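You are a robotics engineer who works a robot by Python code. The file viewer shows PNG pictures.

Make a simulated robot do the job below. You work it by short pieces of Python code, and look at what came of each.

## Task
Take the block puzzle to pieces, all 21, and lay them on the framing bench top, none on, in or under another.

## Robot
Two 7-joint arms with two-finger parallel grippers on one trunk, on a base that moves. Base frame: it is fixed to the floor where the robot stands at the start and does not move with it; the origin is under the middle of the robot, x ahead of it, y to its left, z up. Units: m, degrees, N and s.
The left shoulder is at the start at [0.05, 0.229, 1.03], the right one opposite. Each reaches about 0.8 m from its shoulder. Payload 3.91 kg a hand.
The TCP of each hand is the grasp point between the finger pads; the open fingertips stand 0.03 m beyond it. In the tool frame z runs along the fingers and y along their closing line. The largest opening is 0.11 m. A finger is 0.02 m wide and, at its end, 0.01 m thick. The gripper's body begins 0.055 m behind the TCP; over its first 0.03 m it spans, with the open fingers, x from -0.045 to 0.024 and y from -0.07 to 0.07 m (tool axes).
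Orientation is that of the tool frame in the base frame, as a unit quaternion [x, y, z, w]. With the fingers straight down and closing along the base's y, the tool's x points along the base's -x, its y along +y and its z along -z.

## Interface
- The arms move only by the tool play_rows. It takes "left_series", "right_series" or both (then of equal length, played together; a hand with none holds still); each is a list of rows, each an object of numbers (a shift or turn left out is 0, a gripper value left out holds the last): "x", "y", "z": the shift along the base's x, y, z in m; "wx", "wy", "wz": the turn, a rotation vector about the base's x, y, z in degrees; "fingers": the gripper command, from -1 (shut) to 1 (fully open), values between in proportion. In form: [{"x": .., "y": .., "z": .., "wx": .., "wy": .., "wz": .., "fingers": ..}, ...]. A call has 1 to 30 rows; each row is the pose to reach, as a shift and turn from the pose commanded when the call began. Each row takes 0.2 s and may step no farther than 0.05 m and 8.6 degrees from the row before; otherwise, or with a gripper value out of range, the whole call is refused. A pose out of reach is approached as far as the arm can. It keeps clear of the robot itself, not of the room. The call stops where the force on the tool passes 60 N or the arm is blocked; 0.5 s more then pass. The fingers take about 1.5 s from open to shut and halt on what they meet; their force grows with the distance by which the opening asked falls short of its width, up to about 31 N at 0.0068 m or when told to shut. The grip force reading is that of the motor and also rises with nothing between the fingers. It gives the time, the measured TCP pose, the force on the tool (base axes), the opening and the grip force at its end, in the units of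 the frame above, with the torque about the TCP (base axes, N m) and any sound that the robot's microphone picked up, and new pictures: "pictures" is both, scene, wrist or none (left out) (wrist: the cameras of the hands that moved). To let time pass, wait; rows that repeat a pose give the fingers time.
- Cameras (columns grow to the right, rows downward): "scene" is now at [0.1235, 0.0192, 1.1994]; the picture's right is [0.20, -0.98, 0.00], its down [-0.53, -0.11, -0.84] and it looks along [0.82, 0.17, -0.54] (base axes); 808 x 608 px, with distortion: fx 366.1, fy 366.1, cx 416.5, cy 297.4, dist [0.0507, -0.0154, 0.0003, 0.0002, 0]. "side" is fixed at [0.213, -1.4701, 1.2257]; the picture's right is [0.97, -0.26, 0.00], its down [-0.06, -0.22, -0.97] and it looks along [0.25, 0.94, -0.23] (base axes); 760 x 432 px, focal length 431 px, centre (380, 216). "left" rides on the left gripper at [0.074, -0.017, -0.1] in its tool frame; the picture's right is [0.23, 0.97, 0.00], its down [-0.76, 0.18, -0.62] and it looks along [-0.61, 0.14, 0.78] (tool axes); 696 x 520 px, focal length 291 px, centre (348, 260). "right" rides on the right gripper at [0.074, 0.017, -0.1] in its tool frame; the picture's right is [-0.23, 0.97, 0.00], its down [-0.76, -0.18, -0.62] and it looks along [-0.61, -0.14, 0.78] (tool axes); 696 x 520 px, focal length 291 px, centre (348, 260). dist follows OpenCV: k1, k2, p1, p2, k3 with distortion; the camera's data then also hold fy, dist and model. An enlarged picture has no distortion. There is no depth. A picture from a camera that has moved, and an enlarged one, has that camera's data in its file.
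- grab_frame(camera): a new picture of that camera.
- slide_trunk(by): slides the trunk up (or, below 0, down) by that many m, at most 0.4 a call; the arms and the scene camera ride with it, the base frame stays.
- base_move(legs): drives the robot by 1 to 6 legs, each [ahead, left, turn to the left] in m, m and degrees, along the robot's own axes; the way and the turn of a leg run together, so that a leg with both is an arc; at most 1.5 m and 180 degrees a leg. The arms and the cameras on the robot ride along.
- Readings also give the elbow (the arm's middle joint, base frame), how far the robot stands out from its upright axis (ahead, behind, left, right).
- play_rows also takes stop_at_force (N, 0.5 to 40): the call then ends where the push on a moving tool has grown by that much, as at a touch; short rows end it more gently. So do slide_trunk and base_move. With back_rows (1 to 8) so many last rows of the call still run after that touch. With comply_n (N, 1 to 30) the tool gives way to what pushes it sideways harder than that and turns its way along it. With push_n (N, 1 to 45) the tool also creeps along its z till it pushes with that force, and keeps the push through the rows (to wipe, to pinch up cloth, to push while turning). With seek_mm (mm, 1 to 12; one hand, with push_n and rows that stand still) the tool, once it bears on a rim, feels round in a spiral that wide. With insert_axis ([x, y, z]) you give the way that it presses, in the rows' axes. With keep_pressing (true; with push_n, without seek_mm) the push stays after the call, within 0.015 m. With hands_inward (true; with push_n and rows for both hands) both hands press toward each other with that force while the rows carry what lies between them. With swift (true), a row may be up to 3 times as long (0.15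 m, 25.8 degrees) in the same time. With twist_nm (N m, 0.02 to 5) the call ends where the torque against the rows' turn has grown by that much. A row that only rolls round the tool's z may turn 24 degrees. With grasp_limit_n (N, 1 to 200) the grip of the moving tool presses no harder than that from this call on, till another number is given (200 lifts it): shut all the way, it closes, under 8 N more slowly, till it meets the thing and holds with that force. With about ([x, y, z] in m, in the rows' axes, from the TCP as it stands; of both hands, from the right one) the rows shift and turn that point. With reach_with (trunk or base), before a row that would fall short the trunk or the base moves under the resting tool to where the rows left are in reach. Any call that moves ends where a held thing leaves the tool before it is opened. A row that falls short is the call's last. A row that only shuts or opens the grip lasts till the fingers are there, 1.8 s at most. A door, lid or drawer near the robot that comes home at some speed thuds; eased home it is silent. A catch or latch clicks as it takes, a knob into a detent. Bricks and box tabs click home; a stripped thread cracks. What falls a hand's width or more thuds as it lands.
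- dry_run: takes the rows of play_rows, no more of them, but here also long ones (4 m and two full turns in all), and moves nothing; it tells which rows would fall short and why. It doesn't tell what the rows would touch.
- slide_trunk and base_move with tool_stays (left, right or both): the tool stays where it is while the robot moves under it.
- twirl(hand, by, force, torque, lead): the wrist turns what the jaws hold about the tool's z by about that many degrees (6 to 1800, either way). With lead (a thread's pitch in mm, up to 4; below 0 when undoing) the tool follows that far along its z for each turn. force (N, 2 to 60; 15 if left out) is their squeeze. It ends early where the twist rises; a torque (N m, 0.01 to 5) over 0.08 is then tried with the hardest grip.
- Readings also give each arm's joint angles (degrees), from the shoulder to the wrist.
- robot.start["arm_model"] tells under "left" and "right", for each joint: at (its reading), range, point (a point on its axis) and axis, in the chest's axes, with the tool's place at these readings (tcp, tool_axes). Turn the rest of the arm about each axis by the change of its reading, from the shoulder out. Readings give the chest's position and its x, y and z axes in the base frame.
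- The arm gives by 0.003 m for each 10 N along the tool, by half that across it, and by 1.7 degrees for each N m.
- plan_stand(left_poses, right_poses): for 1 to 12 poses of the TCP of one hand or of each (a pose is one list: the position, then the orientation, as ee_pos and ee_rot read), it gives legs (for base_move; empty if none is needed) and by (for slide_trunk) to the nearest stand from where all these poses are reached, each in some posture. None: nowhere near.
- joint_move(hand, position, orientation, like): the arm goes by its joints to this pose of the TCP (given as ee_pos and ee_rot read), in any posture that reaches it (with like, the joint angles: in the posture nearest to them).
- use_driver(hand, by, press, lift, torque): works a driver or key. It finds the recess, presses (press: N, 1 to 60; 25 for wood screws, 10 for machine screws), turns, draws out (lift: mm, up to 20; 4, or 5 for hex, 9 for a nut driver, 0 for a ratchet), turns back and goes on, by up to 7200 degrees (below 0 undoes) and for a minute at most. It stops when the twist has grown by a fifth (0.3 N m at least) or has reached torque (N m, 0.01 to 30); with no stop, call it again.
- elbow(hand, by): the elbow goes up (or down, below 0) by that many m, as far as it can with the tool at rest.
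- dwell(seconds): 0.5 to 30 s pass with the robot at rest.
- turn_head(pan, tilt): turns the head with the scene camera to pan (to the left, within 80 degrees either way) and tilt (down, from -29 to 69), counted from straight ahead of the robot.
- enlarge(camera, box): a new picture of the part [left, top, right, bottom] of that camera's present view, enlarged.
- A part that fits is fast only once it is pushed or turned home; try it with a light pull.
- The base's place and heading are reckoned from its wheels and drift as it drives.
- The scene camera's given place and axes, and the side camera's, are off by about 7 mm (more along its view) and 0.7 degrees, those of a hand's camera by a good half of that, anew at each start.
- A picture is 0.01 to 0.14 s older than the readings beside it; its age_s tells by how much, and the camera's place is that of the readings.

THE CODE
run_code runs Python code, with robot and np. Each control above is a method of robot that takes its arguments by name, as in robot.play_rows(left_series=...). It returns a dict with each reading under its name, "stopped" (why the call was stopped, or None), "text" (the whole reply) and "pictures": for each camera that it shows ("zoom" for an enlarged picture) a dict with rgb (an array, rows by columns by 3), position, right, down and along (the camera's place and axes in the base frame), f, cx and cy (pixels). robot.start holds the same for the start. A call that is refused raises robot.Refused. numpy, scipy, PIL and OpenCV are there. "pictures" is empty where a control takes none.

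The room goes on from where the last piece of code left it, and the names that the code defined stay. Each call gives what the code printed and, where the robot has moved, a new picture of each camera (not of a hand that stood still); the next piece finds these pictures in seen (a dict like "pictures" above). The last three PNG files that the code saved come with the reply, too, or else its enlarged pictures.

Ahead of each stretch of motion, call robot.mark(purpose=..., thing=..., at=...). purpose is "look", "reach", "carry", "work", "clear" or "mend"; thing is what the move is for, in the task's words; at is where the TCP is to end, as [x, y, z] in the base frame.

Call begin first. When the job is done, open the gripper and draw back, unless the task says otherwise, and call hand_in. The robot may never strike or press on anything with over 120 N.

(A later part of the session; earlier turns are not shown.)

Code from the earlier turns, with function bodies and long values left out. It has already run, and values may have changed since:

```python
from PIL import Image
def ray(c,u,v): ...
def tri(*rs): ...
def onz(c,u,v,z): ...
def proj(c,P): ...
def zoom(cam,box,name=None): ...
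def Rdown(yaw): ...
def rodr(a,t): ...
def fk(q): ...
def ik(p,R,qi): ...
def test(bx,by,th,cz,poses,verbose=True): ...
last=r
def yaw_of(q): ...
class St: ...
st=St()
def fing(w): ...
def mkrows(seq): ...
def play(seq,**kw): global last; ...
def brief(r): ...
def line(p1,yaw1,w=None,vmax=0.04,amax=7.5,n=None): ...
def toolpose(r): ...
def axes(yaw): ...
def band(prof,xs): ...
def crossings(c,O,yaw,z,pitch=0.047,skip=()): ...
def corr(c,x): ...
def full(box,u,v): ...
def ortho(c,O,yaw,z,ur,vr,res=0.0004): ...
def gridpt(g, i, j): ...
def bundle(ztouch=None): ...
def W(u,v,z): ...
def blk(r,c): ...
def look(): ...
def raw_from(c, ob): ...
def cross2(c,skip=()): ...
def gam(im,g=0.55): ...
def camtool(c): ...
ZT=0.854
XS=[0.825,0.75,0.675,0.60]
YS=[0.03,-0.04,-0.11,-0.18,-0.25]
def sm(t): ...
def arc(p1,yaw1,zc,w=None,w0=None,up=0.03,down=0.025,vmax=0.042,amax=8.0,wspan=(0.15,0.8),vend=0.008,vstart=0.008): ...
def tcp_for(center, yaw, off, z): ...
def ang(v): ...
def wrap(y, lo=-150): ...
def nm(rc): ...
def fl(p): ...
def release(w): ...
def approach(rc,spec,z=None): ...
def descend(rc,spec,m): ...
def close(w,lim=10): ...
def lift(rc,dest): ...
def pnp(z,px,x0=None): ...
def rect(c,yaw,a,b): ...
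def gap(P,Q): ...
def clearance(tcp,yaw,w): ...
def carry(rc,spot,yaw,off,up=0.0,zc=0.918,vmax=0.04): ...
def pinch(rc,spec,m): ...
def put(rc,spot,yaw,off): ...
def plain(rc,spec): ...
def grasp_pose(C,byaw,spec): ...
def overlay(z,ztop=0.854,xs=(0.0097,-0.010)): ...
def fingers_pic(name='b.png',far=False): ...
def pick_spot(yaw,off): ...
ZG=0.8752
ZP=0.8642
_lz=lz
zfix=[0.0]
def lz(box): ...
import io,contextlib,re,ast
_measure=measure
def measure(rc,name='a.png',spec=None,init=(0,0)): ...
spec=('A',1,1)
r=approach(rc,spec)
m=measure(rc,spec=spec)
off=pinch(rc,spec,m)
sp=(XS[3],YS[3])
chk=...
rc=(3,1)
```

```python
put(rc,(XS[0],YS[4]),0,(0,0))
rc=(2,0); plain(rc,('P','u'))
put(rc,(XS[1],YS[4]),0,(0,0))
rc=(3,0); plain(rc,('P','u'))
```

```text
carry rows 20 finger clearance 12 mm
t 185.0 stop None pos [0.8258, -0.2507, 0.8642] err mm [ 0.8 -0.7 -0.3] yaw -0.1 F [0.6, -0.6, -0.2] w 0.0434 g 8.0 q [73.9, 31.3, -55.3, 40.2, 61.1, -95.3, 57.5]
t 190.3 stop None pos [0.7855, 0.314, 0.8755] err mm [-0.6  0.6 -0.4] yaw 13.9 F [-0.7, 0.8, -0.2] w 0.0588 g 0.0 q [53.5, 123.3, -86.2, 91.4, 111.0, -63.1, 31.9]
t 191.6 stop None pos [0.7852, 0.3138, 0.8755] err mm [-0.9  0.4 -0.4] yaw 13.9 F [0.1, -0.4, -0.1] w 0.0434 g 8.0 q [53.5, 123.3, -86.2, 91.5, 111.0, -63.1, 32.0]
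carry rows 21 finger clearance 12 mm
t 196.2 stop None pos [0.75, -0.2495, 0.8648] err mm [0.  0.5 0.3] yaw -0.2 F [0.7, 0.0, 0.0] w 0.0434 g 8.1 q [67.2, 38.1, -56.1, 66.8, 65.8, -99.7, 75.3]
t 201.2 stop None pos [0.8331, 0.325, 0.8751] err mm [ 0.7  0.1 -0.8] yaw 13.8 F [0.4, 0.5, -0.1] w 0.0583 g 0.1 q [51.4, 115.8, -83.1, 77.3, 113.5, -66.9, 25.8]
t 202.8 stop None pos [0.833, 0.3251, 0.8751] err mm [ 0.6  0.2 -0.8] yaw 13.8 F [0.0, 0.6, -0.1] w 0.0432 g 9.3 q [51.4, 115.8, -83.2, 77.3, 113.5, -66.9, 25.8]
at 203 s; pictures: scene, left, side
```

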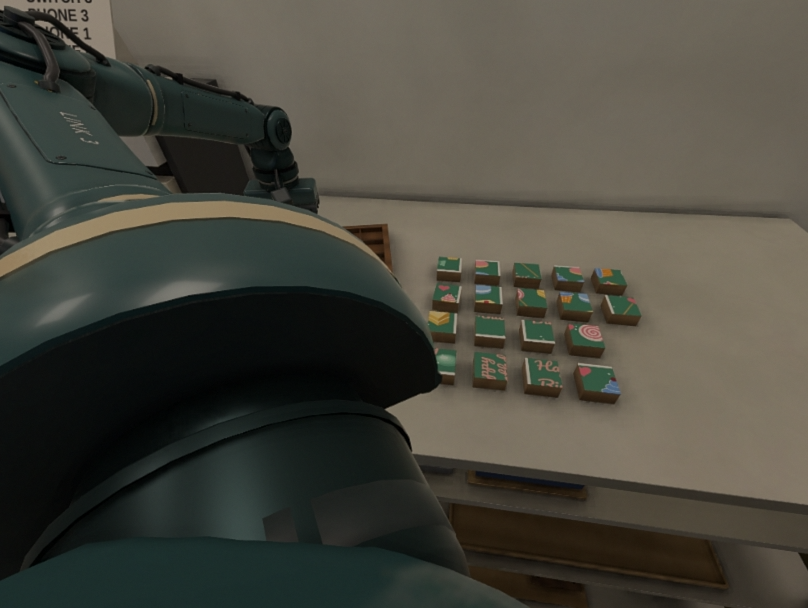

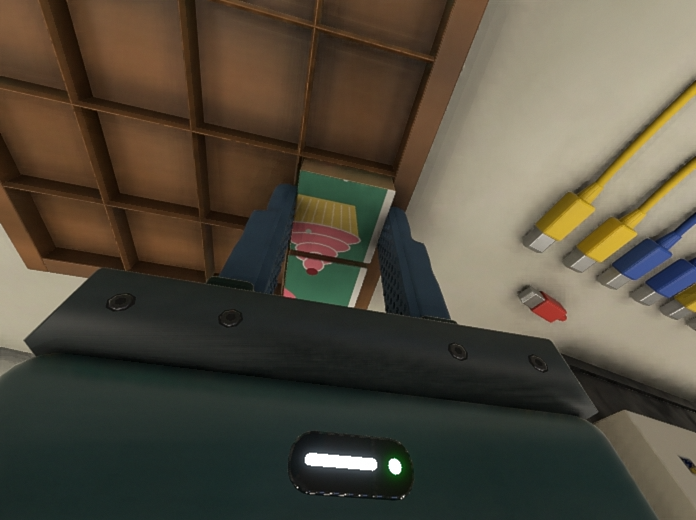

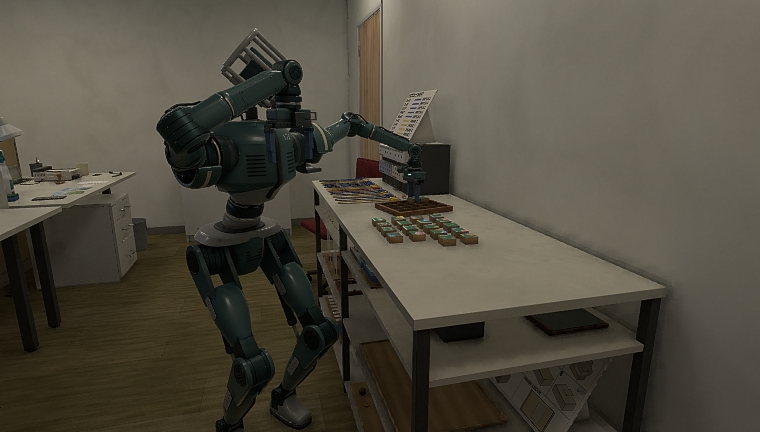

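```python
put(rc,(XS[2],YS[4]),0,(0,0))
rc=(4,0); plain(rc,('P','u'))
lastview=look(); Image.fromarray(gam(lastview['rgb'],0.8)).save('a.png')
put(rc,(XS[3],YS[4]),0,(0,0))
tgt=np.array([0.585,-0.215,1.0])
robot.mark(purpose="clear",thing="block puzzle",at=fl(tgt))
p0=st.p.copy(); seq=[]
for k,f in enumerate((0.05,0.16,0.33,0.53,0.73,0.88,0.97,1.0)):
    g=sm((f-0.16)/0.84); seq.append((np.r_[p0[:2]+(tgt[:2]-p0[:2])*g,p0[2]+(tgt[2]-p0[2])*f],st.yaw,0.11 if f>0.3 else None))
r=play(seq,pictures='both'); brief(r)
zoom('scene',[400,235,680,445],'b.png')
zoom('side',[355,175,505,260],'c.png')
```

```text
carry rows 22 finger clearance 12 mm
t 207.6 stop None pos [0.6758, -0.2496, 0.864] err mm [ 0.8  0.4 -0.5] yaw 0.2 F [-0.6, -0.3, 0.6] w 0.0432 g 8.9 q [64.6, 40.0, -58.8, 83.5, 69.1, -100.9, 90.5]
t 212.7 stop None pos [0.8781, 0.3348, 0.8744] err mm [-0.6 -1.6 -1.5] yaw 13.8 F [0.2, -0.3, -0.6] w 0.0585 g 0.0 q [50.2, 107.2, -79.0, 60.4, 114.2, -72.2, 18.6]
t 214.0 stop None pos [0.8781, 0.335, 0.8745] err mm [-0.6 -1.4 -1.4] yaw 13.7 F [1.3, -0.6, -0.2] w 0.0433 g 8.1 q [50.2, 107.2, -79.1, 60.4, 114.3, -72.2, 18.6]
carry rows 23 finger clearance 12 mm
t 218.9 stop None pos [0.5997, -0.2501, 0.8632] err mm [-0.3 -0.1 -1.3] yaw 0.2 F [0.2, 0.3, 0.3] w 0.0433 g 7.6 q [67.9, 40.1, -68.0, 96.0, 73.8, -98.4, 105.9]
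t 221.6 stop None pos [0.5837, -0.2152, 0.9993] err mm [-1.3 -0.2 -0.7] yaw -0.3 F [-0.2, -0.5, -0.5] w 0.11 g 0.1 q [90.8, 46.3, -76.0, 104.2, 94.0, -103.9, 112.5]
at 222 s; pictures: scene, left, side, a.png, b.png, c.png
```

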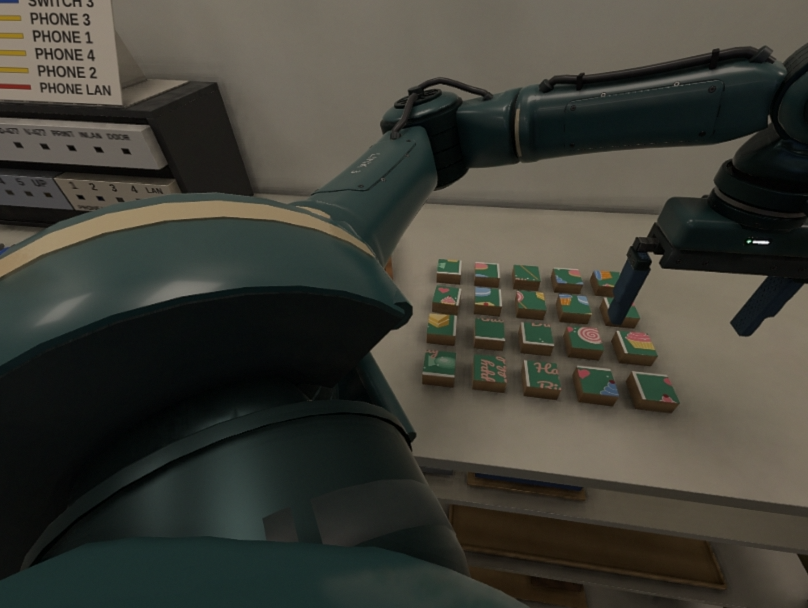

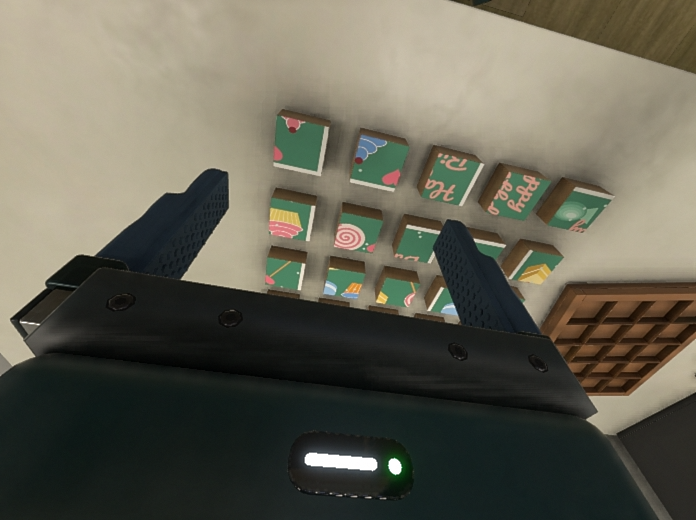

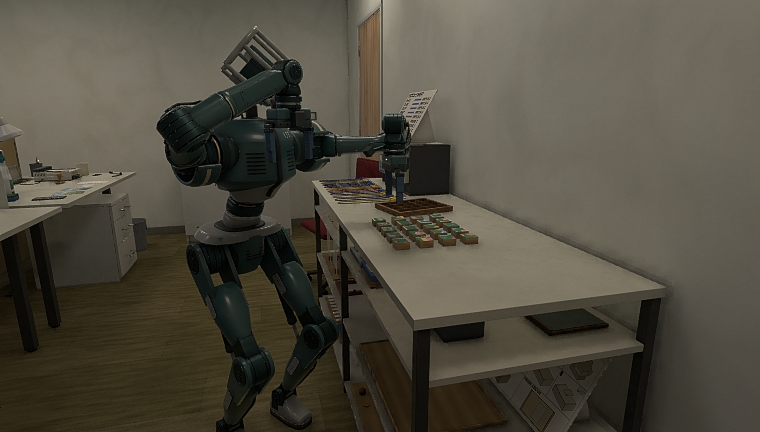

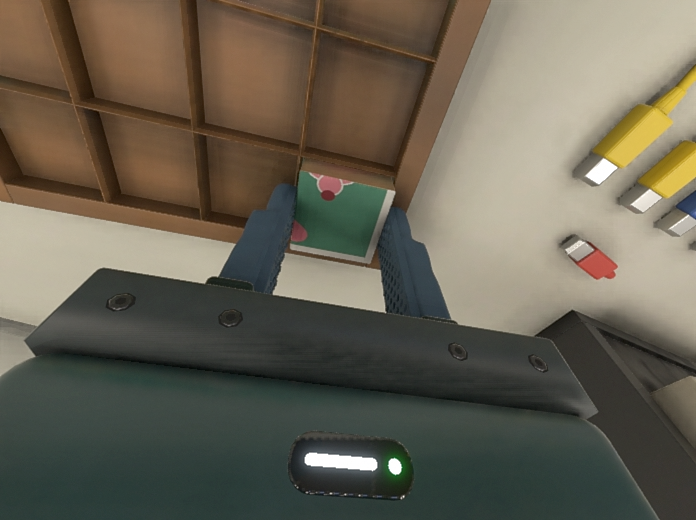

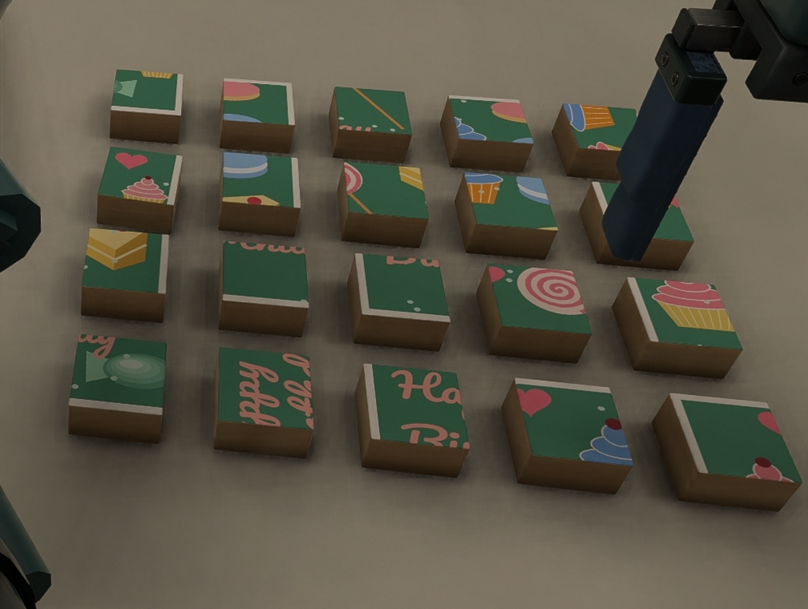

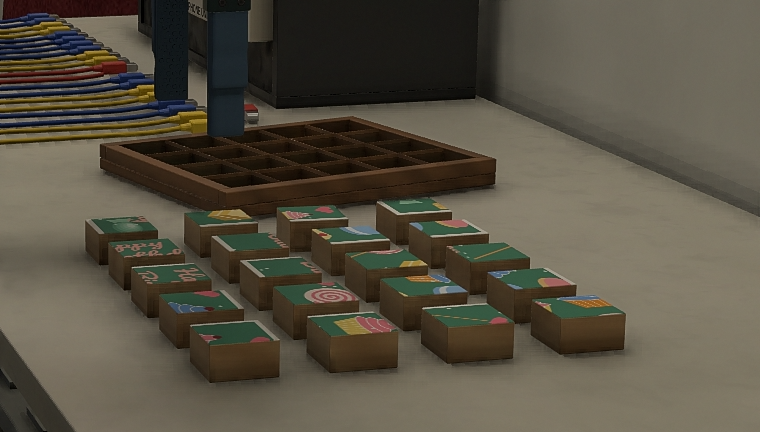

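Request:
hand_in()

```text
Handed in.
```

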